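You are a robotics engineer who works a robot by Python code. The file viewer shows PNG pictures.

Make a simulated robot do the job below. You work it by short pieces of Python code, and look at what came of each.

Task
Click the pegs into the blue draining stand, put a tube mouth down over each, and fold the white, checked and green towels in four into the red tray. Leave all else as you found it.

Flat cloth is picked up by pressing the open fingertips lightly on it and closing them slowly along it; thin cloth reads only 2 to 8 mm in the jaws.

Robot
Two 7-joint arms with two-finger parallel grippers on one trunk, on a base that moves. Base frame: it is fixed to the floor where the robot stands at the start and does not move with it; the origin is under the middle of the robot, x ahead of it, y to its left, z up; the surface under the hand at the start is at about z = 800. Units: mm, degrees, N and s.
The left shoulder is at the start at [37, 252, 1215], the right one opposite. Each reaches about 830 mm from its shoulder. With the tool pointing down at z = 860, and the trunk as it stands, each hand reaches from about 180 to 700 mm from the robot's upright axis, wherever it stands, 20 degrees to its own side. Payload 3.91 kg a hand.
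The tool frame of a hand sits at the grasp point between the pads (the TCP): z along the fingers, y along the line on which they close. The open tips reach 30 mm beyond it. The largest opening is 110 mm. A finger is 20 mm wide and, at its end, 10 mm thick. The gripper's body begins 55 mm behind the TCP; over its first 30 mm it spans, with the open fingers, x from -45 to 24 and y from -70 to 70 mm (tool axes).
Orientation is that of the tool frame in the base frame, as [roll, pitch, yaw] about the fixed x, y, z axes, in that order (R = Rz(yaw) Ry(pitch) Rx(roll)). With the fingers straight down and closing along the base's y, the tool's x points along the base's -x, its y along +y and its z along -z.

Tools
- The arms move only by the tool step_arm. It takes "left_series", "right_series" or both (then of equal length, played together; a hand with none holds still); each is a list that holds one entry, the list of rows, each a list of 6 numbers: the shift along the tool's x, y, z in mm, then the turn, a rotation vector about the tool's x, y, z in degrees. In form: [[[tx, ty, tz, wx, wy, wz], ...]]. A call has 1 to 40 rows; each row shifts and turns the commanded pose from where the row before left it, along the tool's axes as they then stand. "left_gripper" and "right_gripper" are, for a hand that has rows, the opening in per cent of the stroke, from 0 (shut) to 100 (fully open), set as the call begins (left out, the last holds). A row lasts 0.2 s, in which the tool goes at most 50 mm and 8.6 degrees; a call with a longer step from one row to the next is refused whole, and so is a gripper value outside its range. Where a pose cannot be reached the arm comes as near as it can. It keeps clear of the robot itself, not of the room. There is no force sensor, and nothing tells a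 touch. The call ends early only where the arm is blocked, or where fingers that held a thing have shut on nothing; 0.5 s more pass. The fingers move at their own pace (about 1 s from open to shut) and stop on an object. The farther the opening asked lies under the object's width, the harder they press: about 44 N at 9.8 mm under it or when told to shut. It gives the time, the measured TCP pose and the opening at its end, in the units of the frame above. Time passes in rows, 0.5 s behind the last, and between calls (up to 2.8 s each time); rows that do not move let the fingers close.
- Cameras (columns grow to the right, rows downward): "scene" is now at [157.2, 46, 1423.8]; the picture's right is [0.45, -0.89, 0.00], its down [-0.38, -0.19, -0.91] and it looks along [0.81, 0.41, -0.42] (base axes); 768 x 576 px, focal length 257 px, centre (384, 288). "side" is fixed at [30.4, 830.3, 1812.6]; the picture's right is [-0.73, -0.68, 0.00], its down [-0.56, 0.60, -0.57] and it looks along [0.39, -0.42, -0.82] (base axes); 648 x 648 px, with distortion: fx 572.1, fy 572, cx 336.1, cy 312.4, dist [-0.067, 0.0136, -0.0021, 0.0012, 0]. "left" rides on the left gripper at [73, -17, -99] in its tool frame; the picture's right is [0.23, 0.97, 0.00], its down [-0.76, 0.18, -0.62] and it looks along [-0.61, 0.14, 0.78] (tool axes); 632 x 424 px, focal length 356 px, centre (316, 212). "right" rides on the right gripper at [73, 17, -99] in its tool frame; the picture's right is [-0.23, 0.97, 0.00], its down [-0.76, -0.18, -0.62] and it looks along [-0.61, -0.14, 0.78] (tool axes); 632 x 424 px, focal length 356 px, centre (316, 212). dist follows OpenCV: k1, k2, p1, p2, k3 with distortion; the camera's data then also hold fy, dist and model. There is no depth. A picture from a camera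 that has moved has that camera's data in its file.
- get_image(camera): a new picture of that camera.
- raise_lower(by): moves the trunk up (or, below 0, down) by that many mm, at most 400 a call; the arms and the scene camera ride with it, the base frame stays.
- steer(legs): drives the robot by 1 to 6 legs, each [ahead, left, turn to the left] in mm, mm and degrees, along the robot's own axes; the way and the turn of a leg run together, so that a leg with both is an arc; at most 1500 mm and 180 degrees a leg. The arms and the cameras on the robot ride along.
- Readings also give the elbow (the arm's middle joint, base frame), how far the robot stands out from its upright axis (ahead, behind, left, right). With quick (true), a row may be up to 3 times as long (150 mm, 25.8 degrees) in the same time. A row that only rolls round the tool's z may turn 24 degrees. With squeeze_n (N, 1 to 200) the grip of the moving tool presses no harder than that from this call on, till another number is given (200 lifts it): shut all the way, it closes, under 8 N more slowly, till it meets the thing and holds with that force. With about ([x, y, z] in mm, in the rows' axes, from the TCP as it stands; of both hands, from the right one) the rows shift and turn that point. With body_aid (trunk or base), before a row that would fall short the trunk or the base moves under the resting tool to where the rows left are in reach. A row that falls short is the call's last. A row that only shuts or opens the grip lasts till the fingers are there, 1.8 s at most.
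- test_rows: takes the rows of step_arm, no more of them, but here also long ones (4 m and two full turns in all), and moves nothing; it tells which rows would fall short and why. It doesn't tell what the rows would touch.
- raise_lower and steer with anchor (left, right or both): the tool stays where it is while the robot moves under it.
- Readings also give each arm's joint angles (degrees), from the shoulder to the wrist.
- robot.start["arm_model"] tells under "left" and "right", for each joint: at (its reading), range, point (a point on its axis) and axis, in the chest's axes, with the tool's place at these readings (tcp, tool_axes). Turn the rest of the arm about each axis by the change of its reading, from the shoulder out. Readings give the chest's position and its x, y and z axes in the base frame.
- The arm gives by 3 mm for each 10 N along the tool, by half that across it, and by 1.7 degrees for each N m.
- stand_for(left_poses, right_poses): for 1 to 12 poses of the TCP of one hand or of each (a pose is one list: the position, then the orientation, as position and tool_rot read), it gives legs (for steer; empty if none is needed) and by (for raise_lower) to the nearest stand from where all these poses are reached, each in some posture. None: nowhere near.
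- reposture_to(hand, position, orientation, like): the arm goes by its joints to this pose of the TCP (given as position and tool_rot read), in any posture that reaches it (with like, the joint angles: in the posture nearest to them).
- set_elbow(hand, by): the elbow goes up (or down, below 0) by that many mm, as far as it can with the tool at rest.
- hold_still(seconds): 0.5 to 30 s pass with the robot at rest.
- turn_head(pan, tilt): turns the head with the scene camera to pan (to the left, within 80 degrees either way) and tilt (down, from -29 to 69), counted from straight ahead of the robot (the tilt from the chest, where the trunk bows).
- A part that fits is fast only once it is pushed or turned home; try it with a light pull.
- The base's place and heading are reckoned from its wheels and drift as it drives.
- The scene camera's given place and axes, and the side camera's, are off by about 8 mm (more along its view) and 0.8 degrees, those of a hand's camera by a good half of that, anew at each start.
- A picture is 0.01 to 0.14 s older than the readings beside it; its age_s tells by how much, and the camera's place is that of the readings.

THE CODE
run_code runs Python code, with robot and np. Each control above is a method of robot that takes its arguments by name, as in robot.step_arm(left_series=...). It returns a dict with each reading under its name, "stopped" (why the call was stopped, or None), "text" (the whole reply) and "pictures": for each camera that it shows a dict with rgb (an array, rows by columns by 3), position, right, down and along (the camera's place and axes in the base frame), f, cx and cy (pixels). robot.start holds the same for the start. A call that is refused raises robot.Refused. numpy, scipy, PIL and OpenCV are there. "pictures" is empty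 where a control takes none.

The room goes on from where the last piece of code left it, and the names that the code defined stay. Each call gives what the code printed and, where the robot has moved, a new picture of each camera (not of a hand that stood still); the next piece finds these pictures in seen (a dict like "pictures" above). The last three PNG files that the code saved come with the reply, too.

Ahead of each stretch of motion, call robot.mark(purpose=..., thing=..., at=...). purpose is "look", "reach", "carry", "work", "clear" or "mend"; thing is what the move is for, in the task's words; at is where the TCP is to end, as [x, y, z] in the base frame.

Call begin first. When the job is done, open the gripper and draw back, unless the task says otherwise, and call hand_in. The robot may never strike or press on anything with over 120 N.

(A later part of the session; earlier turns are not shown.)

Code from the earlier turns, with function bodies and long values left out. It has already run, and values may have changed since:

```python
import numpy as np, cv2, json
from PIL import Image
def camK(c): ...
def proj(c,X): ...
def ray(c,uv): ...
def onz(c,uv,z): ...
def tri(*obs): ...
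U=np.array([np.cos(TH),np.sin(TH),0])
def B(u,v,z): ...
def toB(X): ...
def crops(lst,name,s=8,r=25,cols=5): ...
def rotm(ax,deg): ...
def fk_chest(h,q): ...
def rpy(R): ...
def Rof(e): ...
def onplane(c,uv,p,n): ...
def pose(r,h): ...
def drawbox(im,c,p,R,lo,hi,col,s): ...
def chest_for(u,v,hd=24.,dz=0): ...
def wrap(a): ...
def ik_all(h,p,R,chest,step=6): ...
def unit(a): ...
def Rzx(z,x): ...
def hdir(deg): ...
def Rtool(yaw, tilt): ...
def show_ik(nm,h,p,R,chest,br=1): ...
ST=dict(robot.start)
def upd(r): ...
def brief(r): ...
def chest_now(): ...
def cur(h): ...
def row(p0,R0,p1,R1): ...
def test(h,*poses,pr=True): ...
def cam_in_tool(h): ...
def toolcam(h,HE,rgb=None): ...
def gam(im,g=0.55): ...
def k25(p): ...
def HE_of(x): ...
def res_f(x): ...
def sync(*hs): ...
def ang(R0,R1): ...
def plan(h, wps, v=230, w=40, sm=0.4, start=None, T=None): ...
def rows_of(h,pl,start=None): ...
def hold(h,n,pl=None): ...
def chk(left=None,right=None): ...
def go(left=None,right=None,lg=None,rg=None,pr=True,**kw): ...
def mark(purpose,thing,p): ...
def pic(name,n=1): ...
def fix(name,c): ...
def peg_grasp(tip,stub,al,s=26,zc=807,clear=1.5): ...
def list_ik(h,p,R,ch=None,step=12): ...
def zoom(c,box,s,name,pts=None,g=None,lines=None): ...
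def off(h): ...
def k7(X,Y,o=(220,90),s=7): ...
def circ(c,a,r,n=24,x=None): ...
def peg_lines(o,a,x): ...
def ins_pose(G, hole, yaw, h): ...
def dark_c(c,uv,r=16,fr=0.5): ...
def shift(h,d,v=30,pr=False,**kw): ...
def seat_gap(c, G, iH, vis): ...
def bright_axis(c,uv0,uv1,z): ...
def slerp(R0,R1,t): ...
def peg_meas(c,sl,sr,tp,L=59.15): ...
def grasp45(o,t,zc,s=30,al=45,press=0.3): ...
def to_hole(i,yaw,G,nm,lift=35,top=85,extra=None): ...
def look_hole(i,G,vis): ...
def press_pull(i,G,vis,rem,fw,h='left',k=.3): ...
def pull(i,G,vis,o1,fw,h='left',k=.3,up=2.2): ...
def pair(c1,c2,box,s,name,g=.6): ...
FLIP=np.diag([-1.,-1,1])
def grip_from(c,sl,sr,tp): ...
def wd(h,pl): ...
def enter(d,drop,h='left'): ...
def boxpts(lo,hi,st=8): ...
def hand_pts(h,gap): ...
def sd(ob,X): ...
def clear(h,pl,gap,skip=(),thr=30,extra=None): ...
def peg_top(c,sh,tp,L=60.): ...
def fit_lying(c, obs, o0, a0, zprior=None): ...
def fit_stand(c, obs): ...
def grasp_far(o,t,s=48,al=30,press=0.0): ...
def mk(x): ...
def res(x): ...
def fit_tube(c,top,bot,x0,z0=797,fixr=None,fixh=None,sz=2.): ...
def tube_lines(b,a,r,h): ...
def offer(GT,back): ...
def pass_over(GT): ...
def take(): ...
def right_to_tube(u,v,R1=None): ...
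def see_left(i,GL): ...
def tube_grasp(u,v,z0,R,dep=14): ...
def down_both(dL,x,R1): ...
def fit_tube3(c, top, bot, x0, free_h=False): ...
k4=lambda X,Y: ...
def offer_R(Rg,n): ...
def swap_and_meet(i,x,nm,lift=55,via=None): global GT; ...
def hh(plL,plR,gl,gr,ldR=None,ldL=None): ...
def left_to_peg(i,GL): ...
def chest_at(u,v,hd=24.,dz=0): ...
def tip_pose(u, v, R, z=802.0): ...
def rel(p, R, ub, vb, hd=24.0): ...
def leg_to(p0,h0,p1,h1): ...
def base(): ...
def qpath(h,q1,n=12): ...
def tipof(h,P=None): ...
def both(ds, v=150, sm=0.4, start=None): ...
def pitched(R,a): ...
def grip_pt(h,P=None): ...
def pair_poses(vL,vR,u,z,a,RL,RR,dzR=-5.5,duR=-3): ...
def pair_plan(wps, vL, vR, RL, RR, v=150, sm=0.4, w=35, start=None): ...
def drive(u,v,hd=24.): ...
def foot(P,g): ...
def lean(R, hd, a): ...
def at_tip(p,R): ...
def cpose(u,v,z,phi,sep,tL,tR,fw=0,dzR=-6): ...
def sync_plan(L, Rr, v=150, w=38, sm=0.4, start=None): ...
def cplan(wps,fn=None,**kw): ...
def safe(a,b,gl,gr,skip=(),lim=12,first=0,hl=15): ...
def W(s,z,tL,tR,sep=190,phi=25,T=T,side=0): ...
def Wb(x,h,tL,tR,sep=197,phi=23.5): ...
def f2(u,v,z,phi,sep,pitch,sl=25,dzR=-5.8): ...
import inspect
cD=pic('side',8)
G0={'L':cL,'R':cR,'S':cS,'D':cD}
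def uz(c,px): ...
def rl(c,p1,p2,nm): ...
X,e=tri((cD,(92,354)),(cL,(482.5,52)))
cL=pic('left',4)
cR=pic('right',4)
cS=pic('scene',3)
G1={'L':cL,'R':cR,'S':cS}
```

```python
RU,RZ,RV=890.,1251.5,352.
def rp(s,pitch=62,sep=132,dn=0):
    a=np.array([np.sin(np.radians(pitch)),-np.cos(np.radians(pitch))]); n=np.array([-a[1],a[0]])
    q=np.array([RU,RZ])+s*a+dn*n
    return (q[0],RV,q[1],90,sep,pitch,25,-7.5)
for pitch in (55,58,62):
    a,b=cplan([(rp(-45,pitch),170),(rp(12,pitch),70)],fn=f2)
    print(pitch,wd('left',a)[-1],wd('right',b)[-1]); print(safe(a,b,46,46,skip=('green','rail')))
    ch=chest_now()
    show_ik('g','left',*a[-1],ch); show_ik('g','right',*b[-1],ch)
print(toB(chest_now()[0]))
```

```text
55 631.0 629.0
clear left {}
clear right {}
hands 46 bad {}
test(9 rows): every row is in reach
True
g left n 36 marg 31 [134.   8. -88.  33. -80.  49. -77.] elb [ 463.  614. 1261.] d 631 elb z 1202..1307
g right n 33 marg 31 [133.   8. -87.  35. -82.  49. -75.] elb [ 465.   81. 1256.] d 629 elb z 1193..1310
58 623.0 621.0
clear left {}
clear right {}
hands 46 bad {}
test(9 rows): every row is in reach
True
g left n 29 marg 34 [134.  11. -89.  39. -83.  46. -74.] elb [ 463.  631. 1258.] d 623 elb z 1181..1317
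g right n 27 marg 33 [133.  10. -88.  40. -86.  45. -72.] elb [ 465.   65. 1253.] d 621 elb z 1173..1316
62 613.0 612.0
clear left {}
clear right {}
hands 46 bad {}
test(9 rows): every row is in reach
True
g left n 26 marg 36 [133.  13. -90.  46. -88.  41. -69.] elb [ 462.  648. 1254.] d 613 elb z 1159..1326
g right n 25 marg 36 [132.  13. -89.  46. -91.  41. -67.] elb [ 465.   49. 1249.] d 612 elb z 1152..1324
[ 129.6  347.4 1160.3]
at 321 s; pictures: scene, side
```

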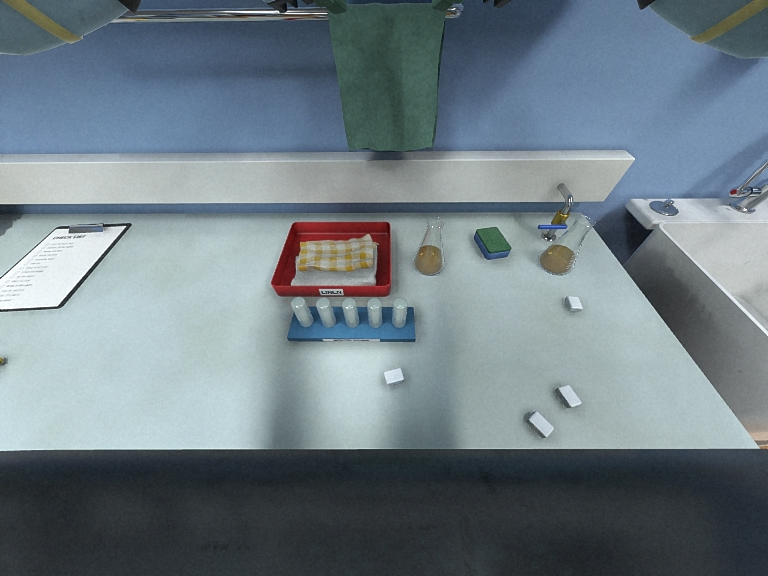

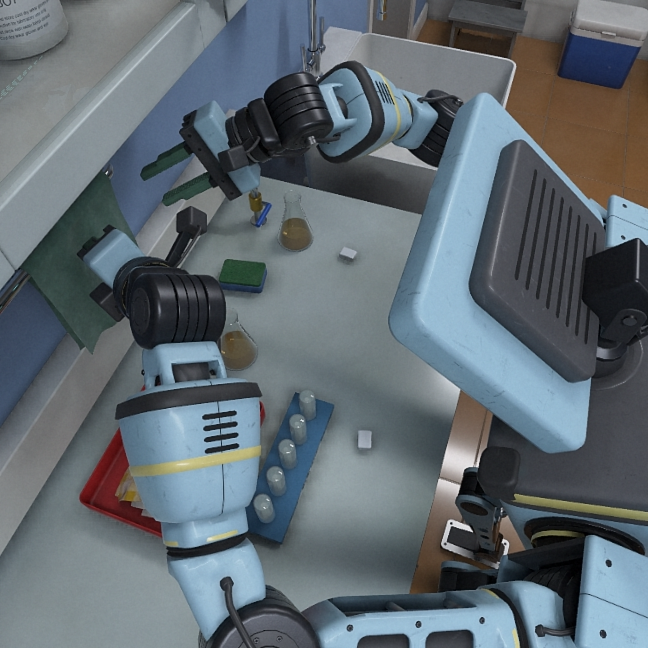

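```python
PG=56
a,b=cplan([(rp(-45,PG),170),(rp(12,PG),70)],fn=f2)
if safe(a,b,46,46,skip=('green','rail')):
    mark('reach','green towel',a[-1][0]); r=go(left=a,right=b,lg=46,rg=46)
    cL=pic('left',4); cR=pic('right',4); G2={'L':cL,'R':cR}
    Image.fromarray(np.vstack([cL['rgb'],cR['rgb']])).resize((948,1272),Image.LANCZOS).save('a.png')
```

```text
clear left {}
clear right {}
hands 46 bad {}
test(9 rows): every row is in reach
t=323.2 stopped=None
 left: uvz=[ 877.7  431.2 1259.7] gap=46.2 q=[129, 8, -71, 35, -98, 54, -76] elb=[ 469.  618. 1240.]
 right: uvz=[ 877.7  273.4 1251.9] gap=46.5 q=[127, 7, -66, 37, -104, 55, -75] elb=[ 473.   82. 1229.]
   left meas-cmd [ 0.3  0.5 -0.3] ang 0.15
   right meas-cmd [ 0.3  0.1 -0.6] ang 0.18
at 325 s; pictures: scene, right, left, side, a.png
```

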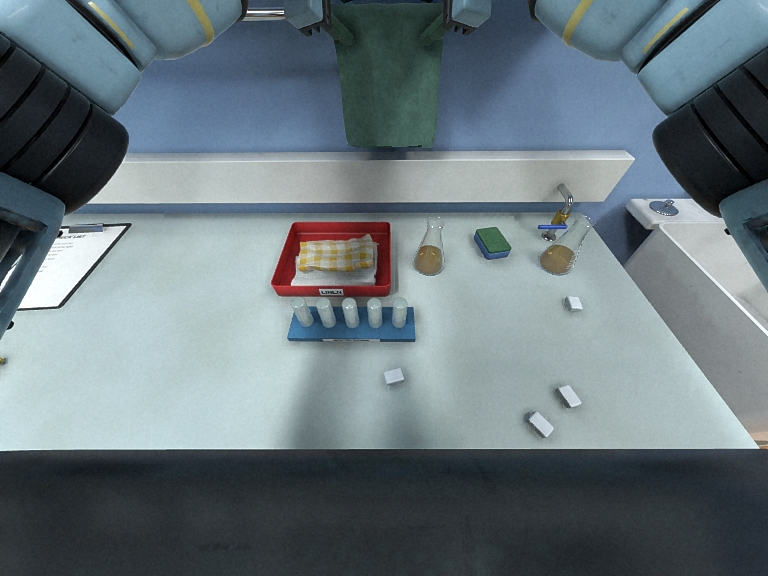

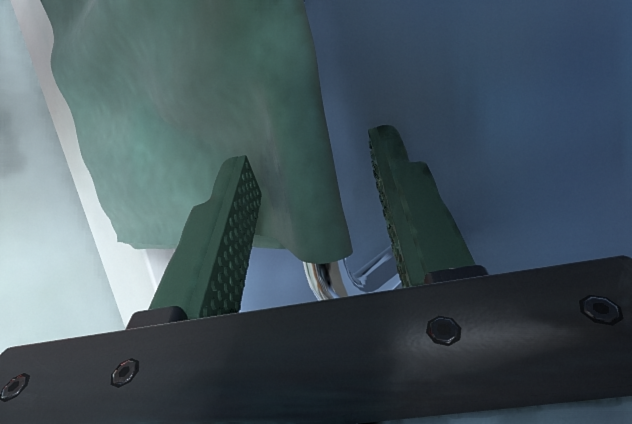

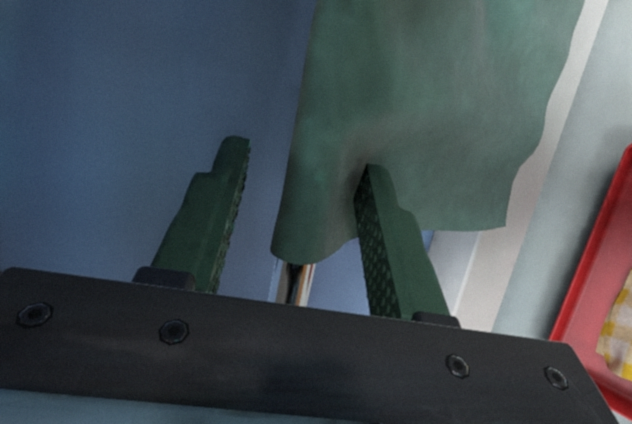

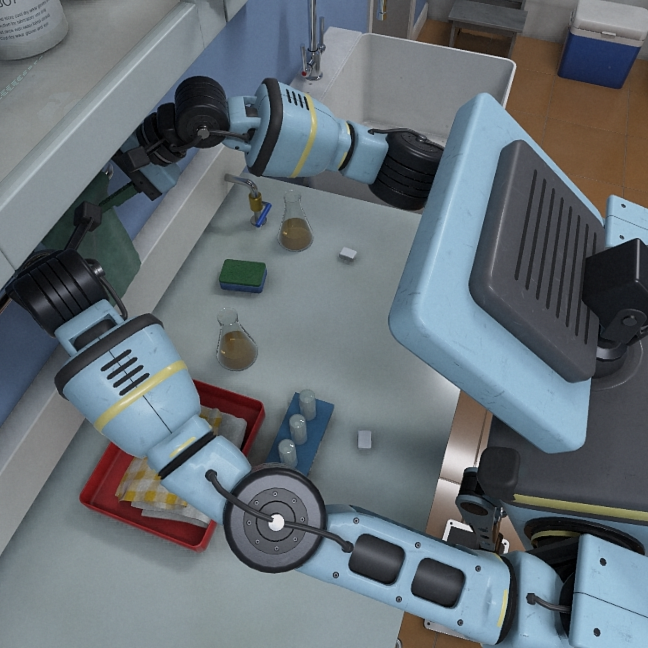

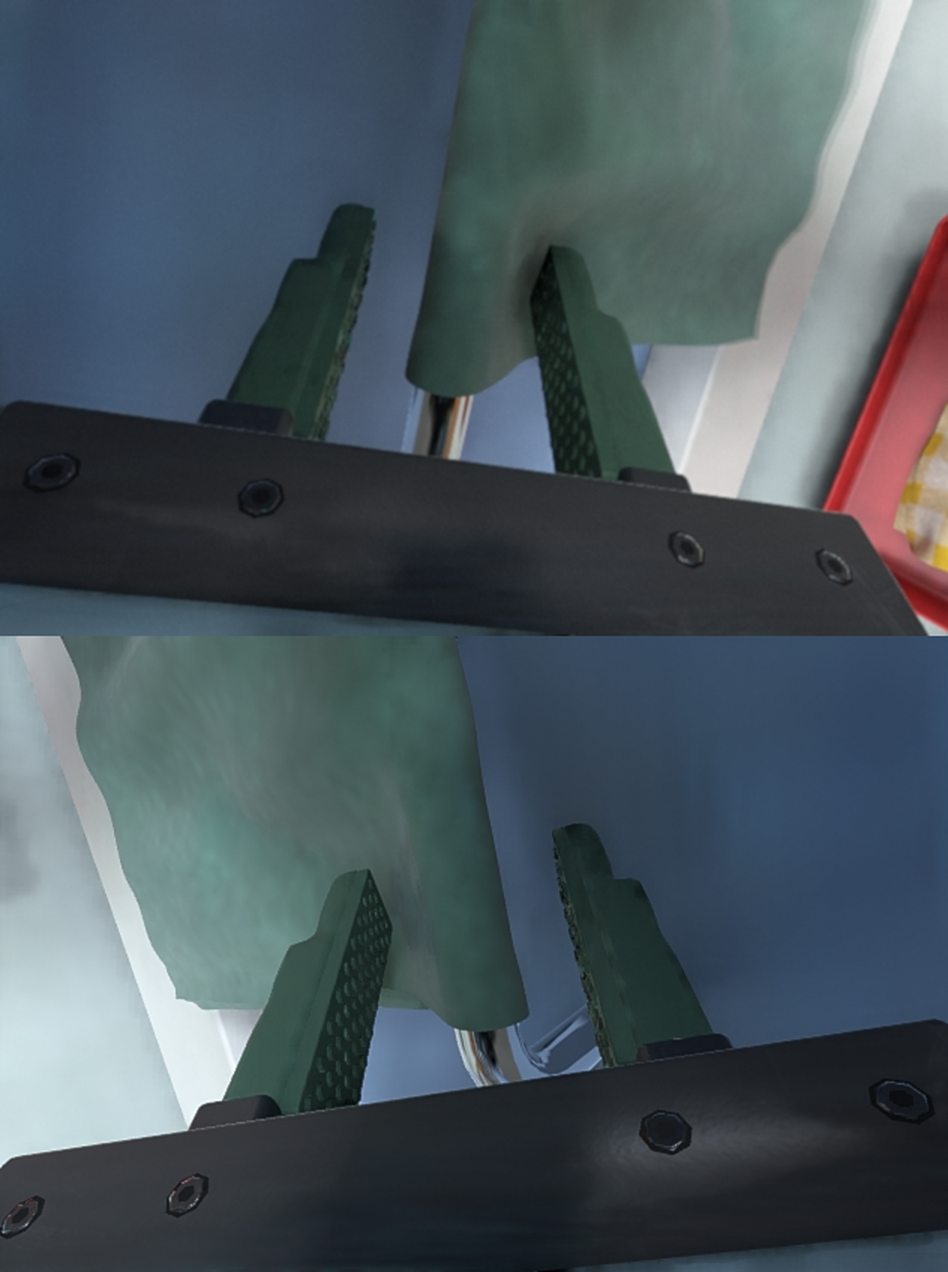

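```python
zoom(cL,(240,230,360,320),8,'a.png',g=.7)
zoom(cR,(280,230,400,320),8,'b.png',g=.7)
rl(cL,(270.5,285),(312,288),'L'); rl(cR,(304.5,266),(345,262),'R')
```

```text
L: ang -41.28 width 7.12 | u880: z 1255.4 D 15.5 | u890: z 1246.6 D 17.2 | u900: z 1237.9 D 18.8
R: ang -42.10 width 6.89 | u880: z 1250.5 D 14.0 | u890: z 1241.5 D 15.6 | u900: z 1232.5 D 17.2
at 325 s; pictures: a.png, b.png
```

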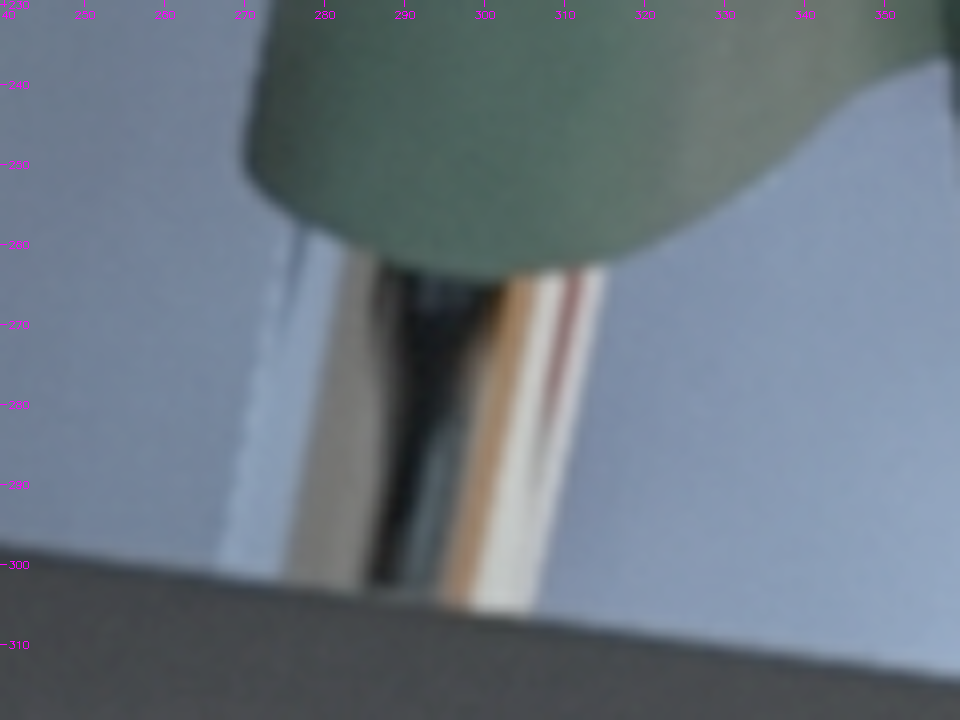

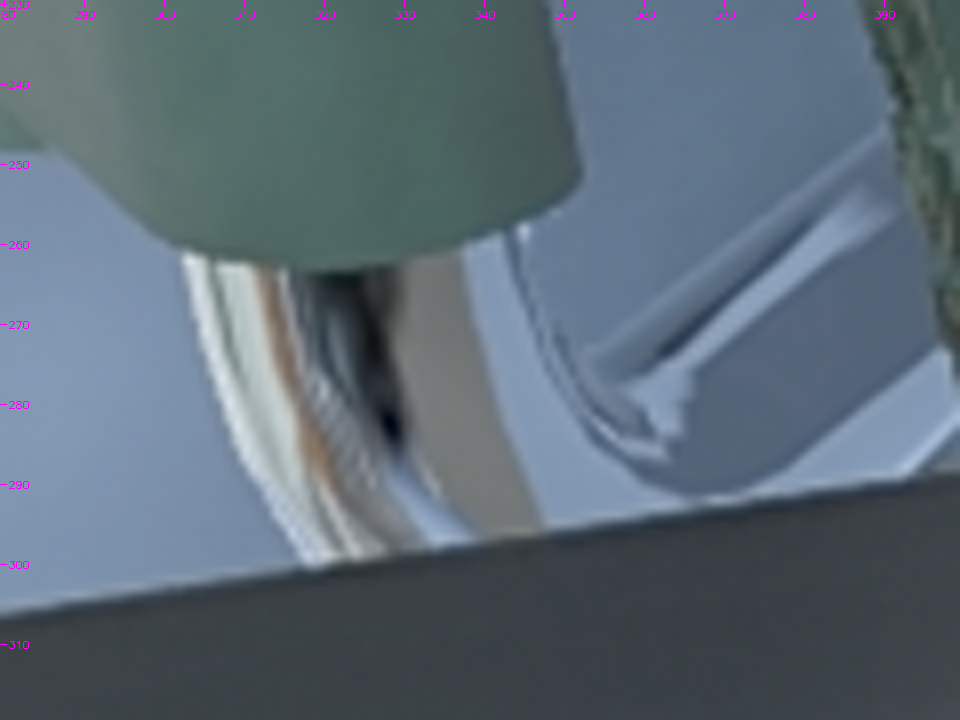

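```python
def mid(c,p1,p2):
    o,d1=uz(c,p1); _,d2=uz(c,p2); d=d1+d2; return o,d/np.linalg.norm(d),np.arccos(d1@d2)
for h,A,Bb in (('left',mid(G0['L'],(255,120),(276.5,123)),mid(cL,(269.5,282),(310,286))),('right',mid(G0['R'],(341,114),(362,110)),mid(cR,(302.5,263),(345,258)))):
    t=np.linalg.solve(np.array([A[1],-Bb[1]]).T,Bb[0]-A[0]); X=A[0]+t[0]*A[1]
    print(h,'cross',X.round(1),'D',t[0]*A[2],t[1]*Bb[2])
    p,R=cur(h); tp=toB(p+30*R[:,2])[[0,2]]
    a_=np.array([np.sin(np.radians(PG)),-np.cos(np.radians(PG))]); n_=np.array([-a_[1],a_[0]])
    for Xr in (X,Bb[0]+Bb[1]*15.5/Bb[2]): print('  rail rel. tips: along',(Xr-tp)@a_,'normal',(Xr-tp)@n_)
```

```text
left cross [ 877.1 1258.9] D 14.752777122509903 14.688101092036298
  rail rel. tips: along -27.198042336838665 normal -0.9787596929347074
  rail rel. tips: along -20.579030008575863 normal -1.7847930508731094
right cross [ 884.  1246.8] D 14.657129277172624 15.413160485839878
  rail rel. tips: along -19.092196393267425 normal -0.7181740633289129
  rail rel. tips: along -18.41197752670699 normal -0.8155006291873304
at 325 s; pictures: none, as the robot has not moved
```

```python
a,b=cplan([(rp(8,PG,dn=-1.2),12)],fn=f2,sm=.2)
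a=a+hold('left',5,a); b=b+hold('right',5,b)
if safe(a,b,46,46,skip=('green','rail')):
    mark('reach','green towel',a[-1][0]); r=go(left=a,right=b,lg=0,rg=0,squeeze_n=8)
```

```text
clear left {}
clear right {}
hands 49 bad {}
test(8 rows): every row is in reach
t=326.7 stopped=None
 left: uvz=[ 873.3  430.7 1261.3] gap=18.3 q=[129, 9, -71, 38, -98, 54, -74] elb=[ 468.  624. 1239.]
 right: uvz=[ 874.3  273.7 1254.5] gap=18.3 q=[127, 8, -66, 39, -104, 55, -73] elb=[ 472.   75. 1229.]
   left meas-cmd [-0.1  0.1  0.1] ang 0.22
   right meas-cmd [0.9 0.4 0.8] ang 0.37
at 327 s; pictures: scene, right, left, side
```

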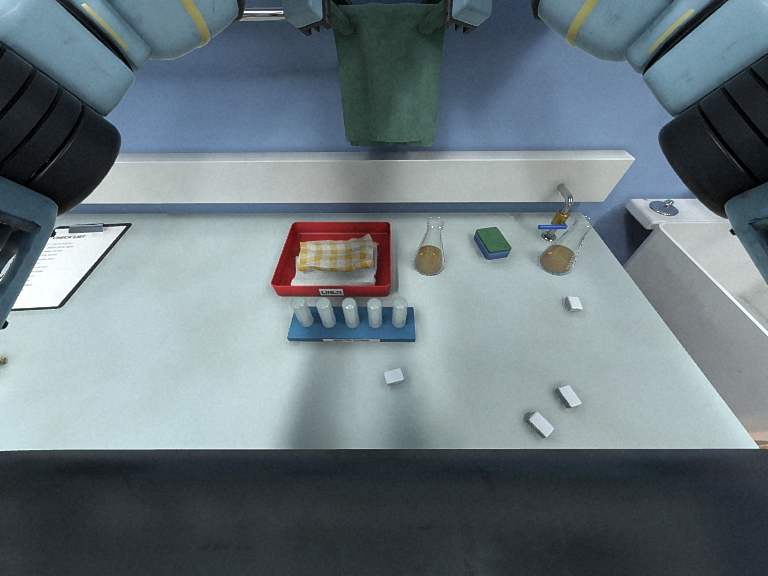

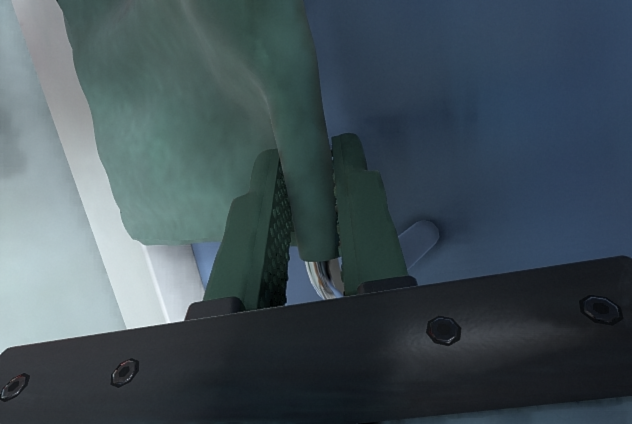

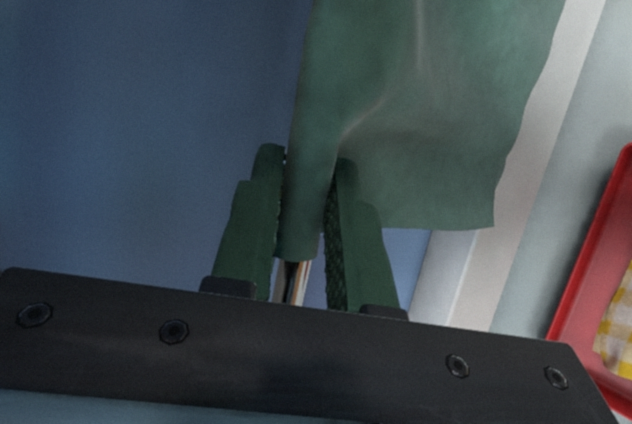

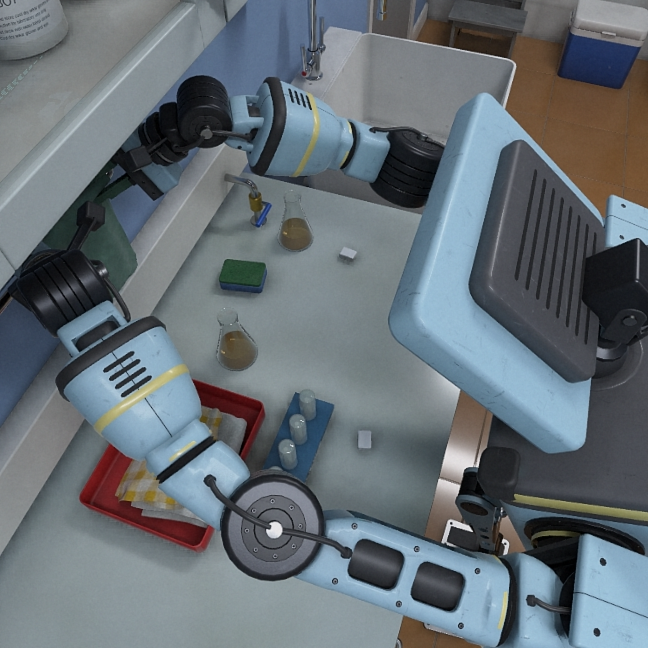

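```python
a,b=cplan([(rp(-30,PG,dn=-0.8),24)],fn=f2,sm=.2)
if safe(a,b,18,18,skip=('green','rail')):
    mark('carry','green towel',a[-1][0]); r=go(left=a,right=b)
    cL=pic('left',3); cR=pic('right',3)
    Image.fromarray(np.vstack([gam(cL['rgb'],.75),gam(cR['rgb'],.75)])).resize((948,1272),Image.LANCZOS).save('a.png')
```

```text
clear left {}
clear right {}
hands 49 bad {}
test(9 rows): every row is in reach
STOPPED time_s: 329.5
left_position: [595.4, 736.7, 1282.1]
left_tool_rot: [-121.5, -13.7, -87.1]
left_finger_gap: 0.0
left_joint angles: [130.4, 14.5, -72.3, 50.3, -100.5, 56.8, -65.3]
left_elbow: [156.0, 788.0, 1246.0]
right_position: [659.6, 593.1, 1274.4]
right_tool_rot: [121.5, -13.6, 135.1]
right_finger_gap: 0.0
right_joint angles: [127.6, 13.6, -67.3, 51.4, -106.2, 58.6, -64.3]
right_elbow: [408.9, 232.0, 1233.1]
left joints allow a turn about the tool's z of: [100.0, -240.0]
right joints allow a turn about the tool's z of: [240.0, -110.0]
trunk travel left (down, up): [-414.0, 100.0]
robot x, y, heading: [-60.1, 356.2, 24.0]
stands out: [790.0, 280.0, 380.0, 380.0]
chest position: [-23.0, 370.2, 1160.3]
chest axes: [[0.8249, 0.3691, -0.4282], [-0.4084, 0.9128, 0.0], [0.3908, 0.1748, 0.9037]]
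head pan, tilt: [0.1, 52.0]
stopped in row 9 (left hand): the held thing left the tool; the commanded pose is now the measured one
t=329.5 stopped=stopped in row 9 (left hand): the held thing left the tool; the commanded pose is now the measured one
 left: uvz=[ 843.6  430.8 1282.1] gap=0.0 q=[130, 14, -72, 50, -100, 57, -65] elb=[ 463.  656. 1246.]
 right: uvz=[ 843.8  273.5 1274.4] gap=0.0 q=[128, 14, -67, 51, -106, 59, -64] elb=[ 468.   46. 1233.]
   left meas-cmd [0. 0. 0.] ang 0.00
   right meas-cmd [0. 0. 0.] ang 0.00
at 331 s; pictures: scene, right, left, side, a.png
```

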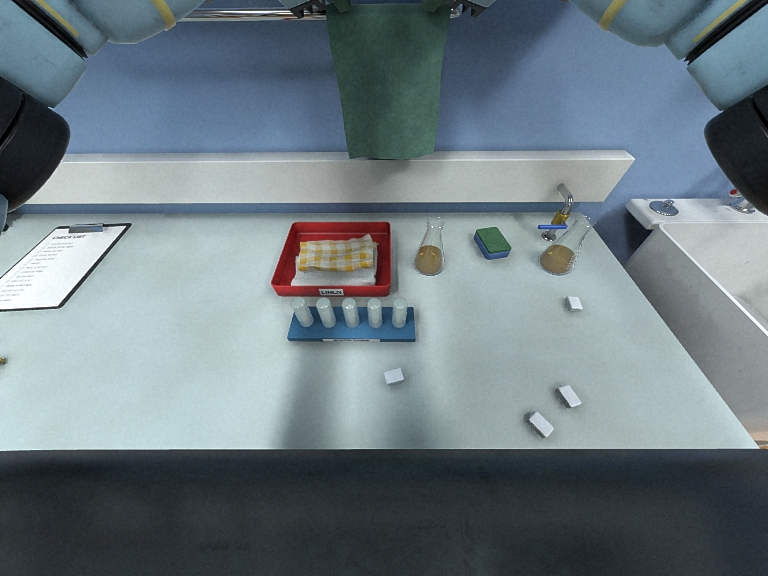

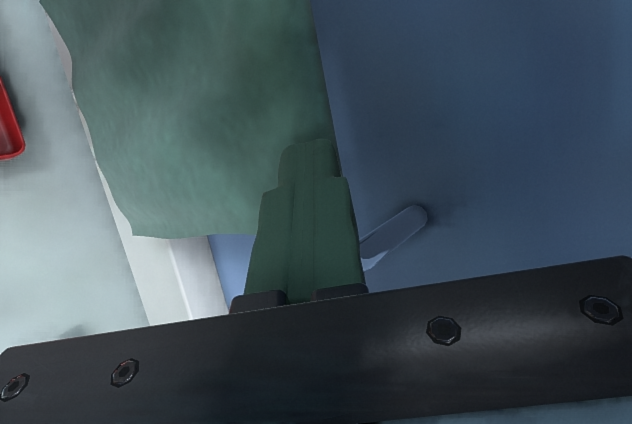

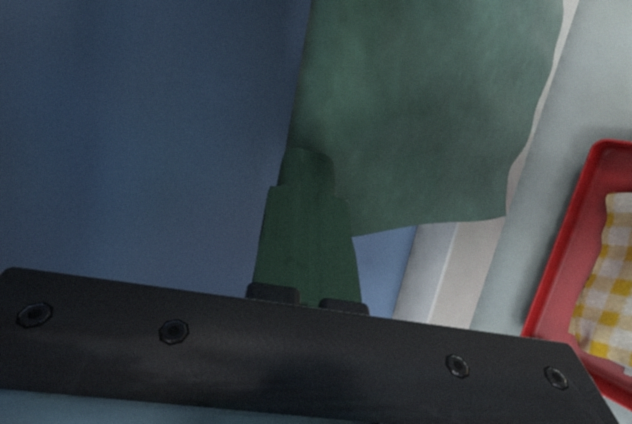

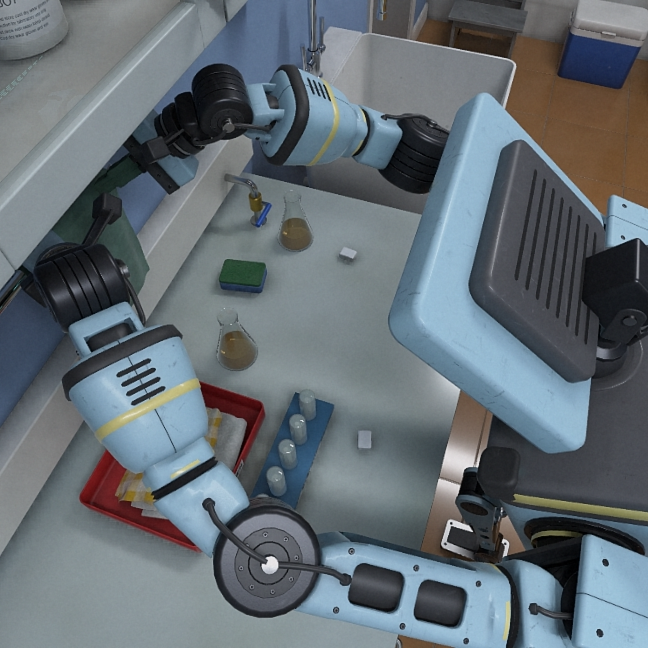

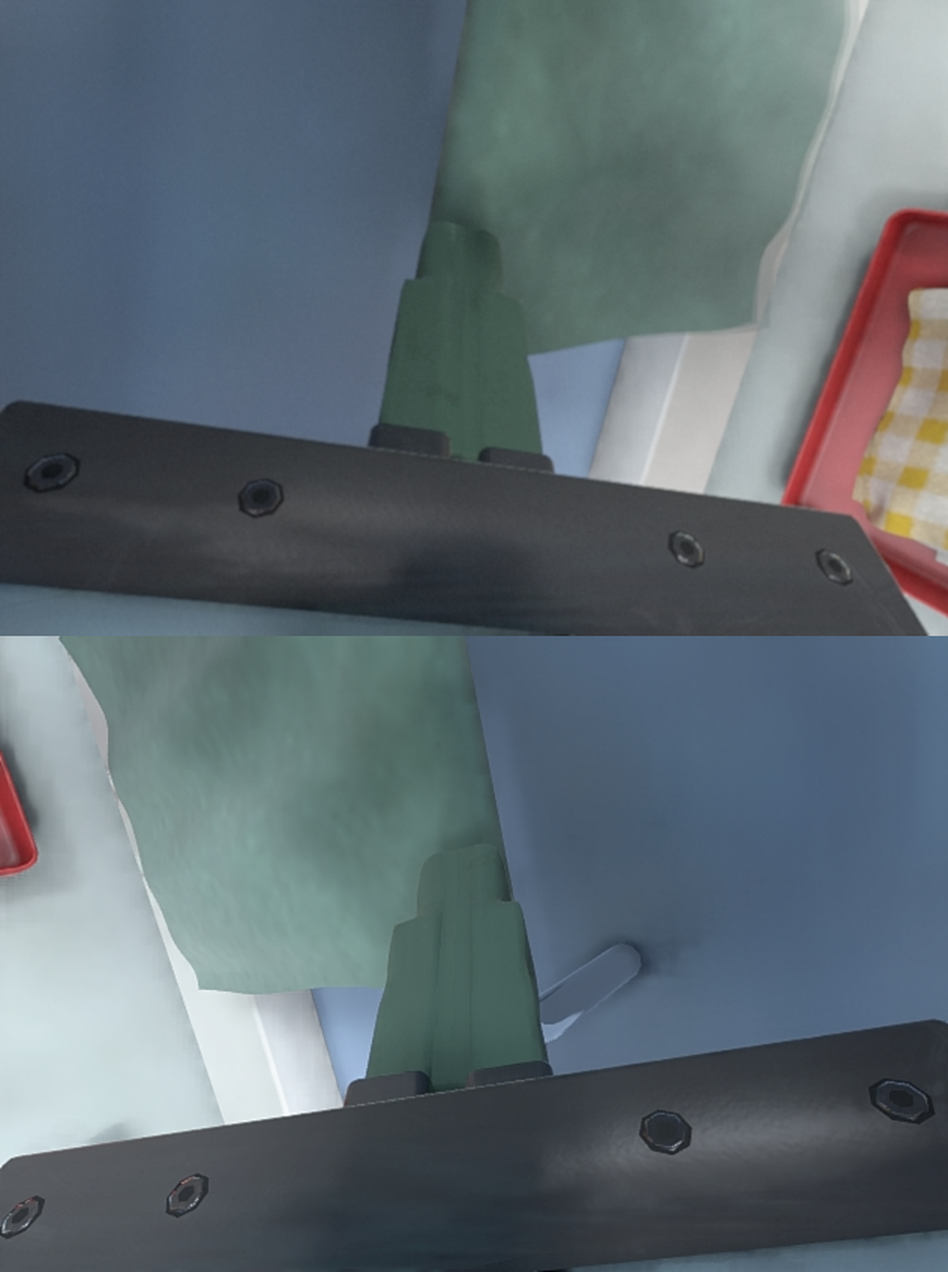

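```python
cL=pic('left',4); cR=pic('right',4); cS=pic('scene',4); cD=pic('side',4); G3={'L':cL,'R':cR,'S':cS,'D':cD}
zoom(cS,(310,0,480,180),6,'a.png',g=.7)
Image.fromarray(np.vstack([gam(cL['rgb'],.75),gam(cR['rgb'],.75)])).resize((948,1272),Image.LANCZOS).save('b.png')
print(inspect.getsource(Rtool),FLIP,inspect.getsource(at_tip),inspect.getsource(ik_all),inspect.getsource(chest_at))
print([j['range'] for j in robot.start['arm_model']['left']['joints']] if 'joints' in robot.start['arm_model']['left'] else robot.start['arm_model']['left'])
```

```text
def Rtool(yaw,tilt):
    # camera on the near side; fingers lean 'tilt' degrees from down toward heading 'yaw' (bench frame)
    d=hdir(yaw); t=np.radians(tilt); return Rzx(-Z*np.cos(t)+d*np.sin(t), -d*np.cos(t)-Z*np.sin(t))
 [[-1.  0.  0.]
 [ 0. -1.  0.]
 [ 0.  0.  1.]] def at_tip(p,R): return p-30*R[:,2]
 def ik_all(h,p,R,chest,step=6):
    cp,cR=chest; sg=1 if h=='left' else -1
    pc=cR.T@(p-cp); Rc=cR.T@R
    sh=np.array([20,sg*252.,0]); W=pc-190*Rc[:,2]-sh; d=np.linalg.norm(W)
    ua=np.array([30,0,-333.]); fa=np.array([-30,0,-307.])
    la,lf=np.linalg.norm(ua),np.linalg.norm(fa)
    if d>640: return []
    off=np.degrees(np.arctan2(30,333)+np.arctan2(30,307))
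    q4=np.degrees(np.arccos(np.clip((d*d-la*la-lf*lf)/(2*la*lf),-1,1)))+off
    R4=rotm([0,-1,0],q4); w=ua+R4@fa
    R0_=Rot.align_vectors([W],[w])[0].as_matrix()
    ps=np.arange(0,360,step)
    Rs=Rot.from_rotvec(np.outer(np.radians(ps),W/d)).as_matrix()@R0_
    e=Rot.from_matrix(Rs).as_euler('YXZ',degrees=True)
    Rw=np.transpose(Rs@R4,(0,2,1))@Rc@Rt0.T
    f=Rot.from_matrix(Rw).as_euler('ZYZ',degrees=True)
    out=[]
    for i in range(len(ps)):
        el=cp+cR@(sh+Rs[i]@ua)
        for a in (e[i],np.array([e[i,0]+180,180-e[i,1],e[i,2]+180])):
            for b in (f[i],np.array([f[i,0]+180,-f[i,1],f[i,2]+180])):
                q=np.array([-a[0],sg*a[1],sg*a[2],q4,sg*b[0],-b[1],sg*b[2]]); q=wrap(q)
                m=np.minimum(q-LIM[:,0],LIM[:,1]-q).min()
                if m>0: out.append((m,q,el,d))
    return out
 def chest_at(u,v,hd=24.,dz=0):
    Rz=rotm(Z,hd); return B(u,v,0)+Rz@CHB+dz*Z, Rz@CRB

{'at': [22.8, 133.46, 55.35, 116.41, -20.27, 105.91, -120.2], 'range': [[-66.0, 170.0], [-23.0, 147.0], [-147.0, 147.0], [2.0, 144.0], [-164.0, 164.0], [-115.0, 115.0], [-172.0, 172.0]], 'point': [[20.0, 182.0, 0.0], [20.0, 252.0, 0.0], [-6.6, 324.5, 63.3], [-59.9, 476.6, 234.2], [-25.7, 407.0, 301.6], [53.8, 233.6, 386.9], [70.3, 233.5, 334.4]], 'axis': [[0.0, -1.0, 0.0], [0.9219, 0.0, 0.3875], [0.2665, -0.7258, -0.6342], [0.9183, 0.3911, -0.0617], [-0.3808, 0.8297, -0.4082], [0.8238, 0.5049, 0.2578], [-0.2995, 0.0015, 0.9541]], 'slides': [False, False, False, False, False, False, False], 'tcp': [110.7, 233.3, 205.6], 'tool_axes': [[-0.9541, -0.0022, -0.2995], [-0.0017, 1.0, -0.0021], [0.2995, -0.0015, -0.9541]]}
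at 331 s; pictures: a.png, b.png
```

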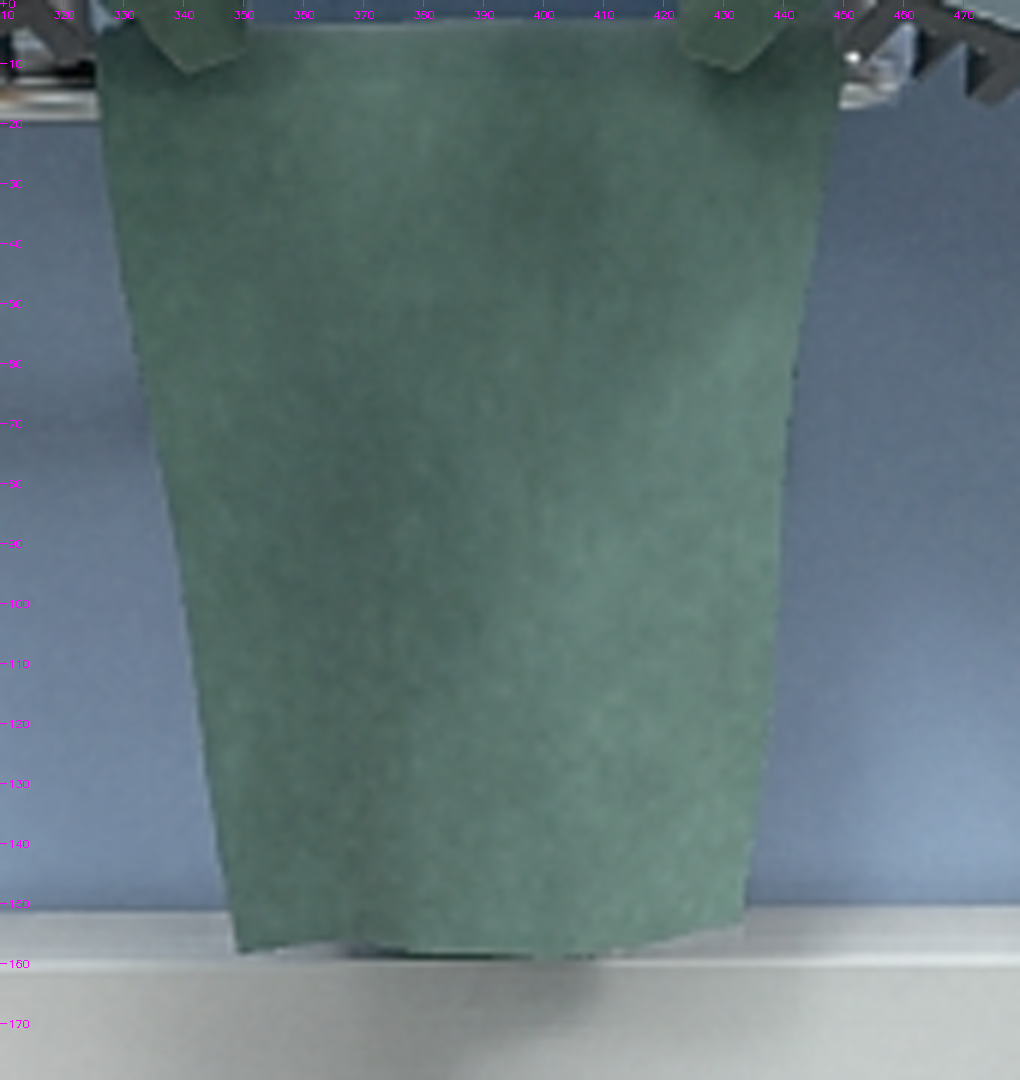

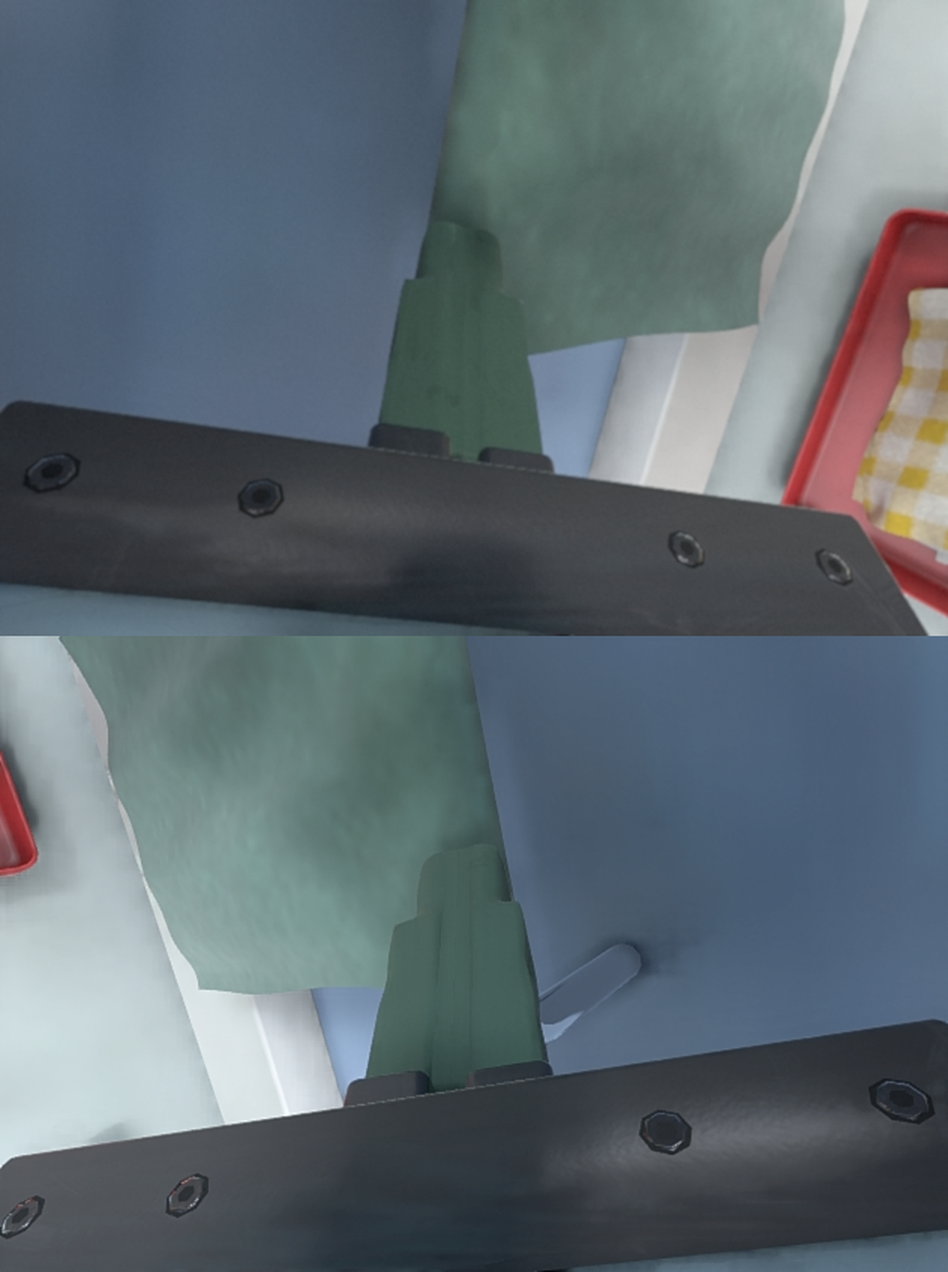

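```python
cL=pic('left',8); cR=pic('right',8); cS=pic('scene',8); cD=pic('side',8); G3={'L':cL,'R':cR,'S':cS,'D':cD}
for h in ('left','right'): print(h,toB(grip_pt(h,cur(h))),ST[h+'_finger_gap'])
print('L corner',[(toB(X),e) for X,e in [tri((cL,(506,216)),(cS,(349,158.5)))]],'before',[(toB(X),e) for X,e in [tri((G1['L'],(445,199.5)),(G1['S'],(348.5,150)))]])
print('R corner',[(toB(X),e) for X,e in [tri((cR,(133,236)),(cS,(433.5,153.5)))]],'before',[(toB(X),e) for X,e in [tri((G1['R'],(184,205)),(G1['S'],(431,146)))]])
zoom(cL,(230,90,400,280),6,'a.png',g=.55)
zoom(cR,(220,90,390,280),6,'b.png',g=.55)
zoom(cD,(10,130,190,370),5,'c.png',g=.6)
```

```text
left [ 866.1  418.2 1266.9] 0.0
right [ 866.3  286.2 1259.2] 0.0
L corner [(array([ 869.5,  434. , 1030.3]), [3.4407795430250547, 3.4407795430248753])] before [(array([ 869.3,  433.2, 1049. ]), [3.847557693050774, 3.847557693050852])]
R corner [(array([ 876.2,  241.7, 1038.4]), [3.0351549168411633, 3.035154916841163])] before [(array([ 864.9,  251.1, 1059.7]), [2.7262442392646524, 2.726244239264968])]
at 331 s; pictures: a.png, b.png, c.png
```

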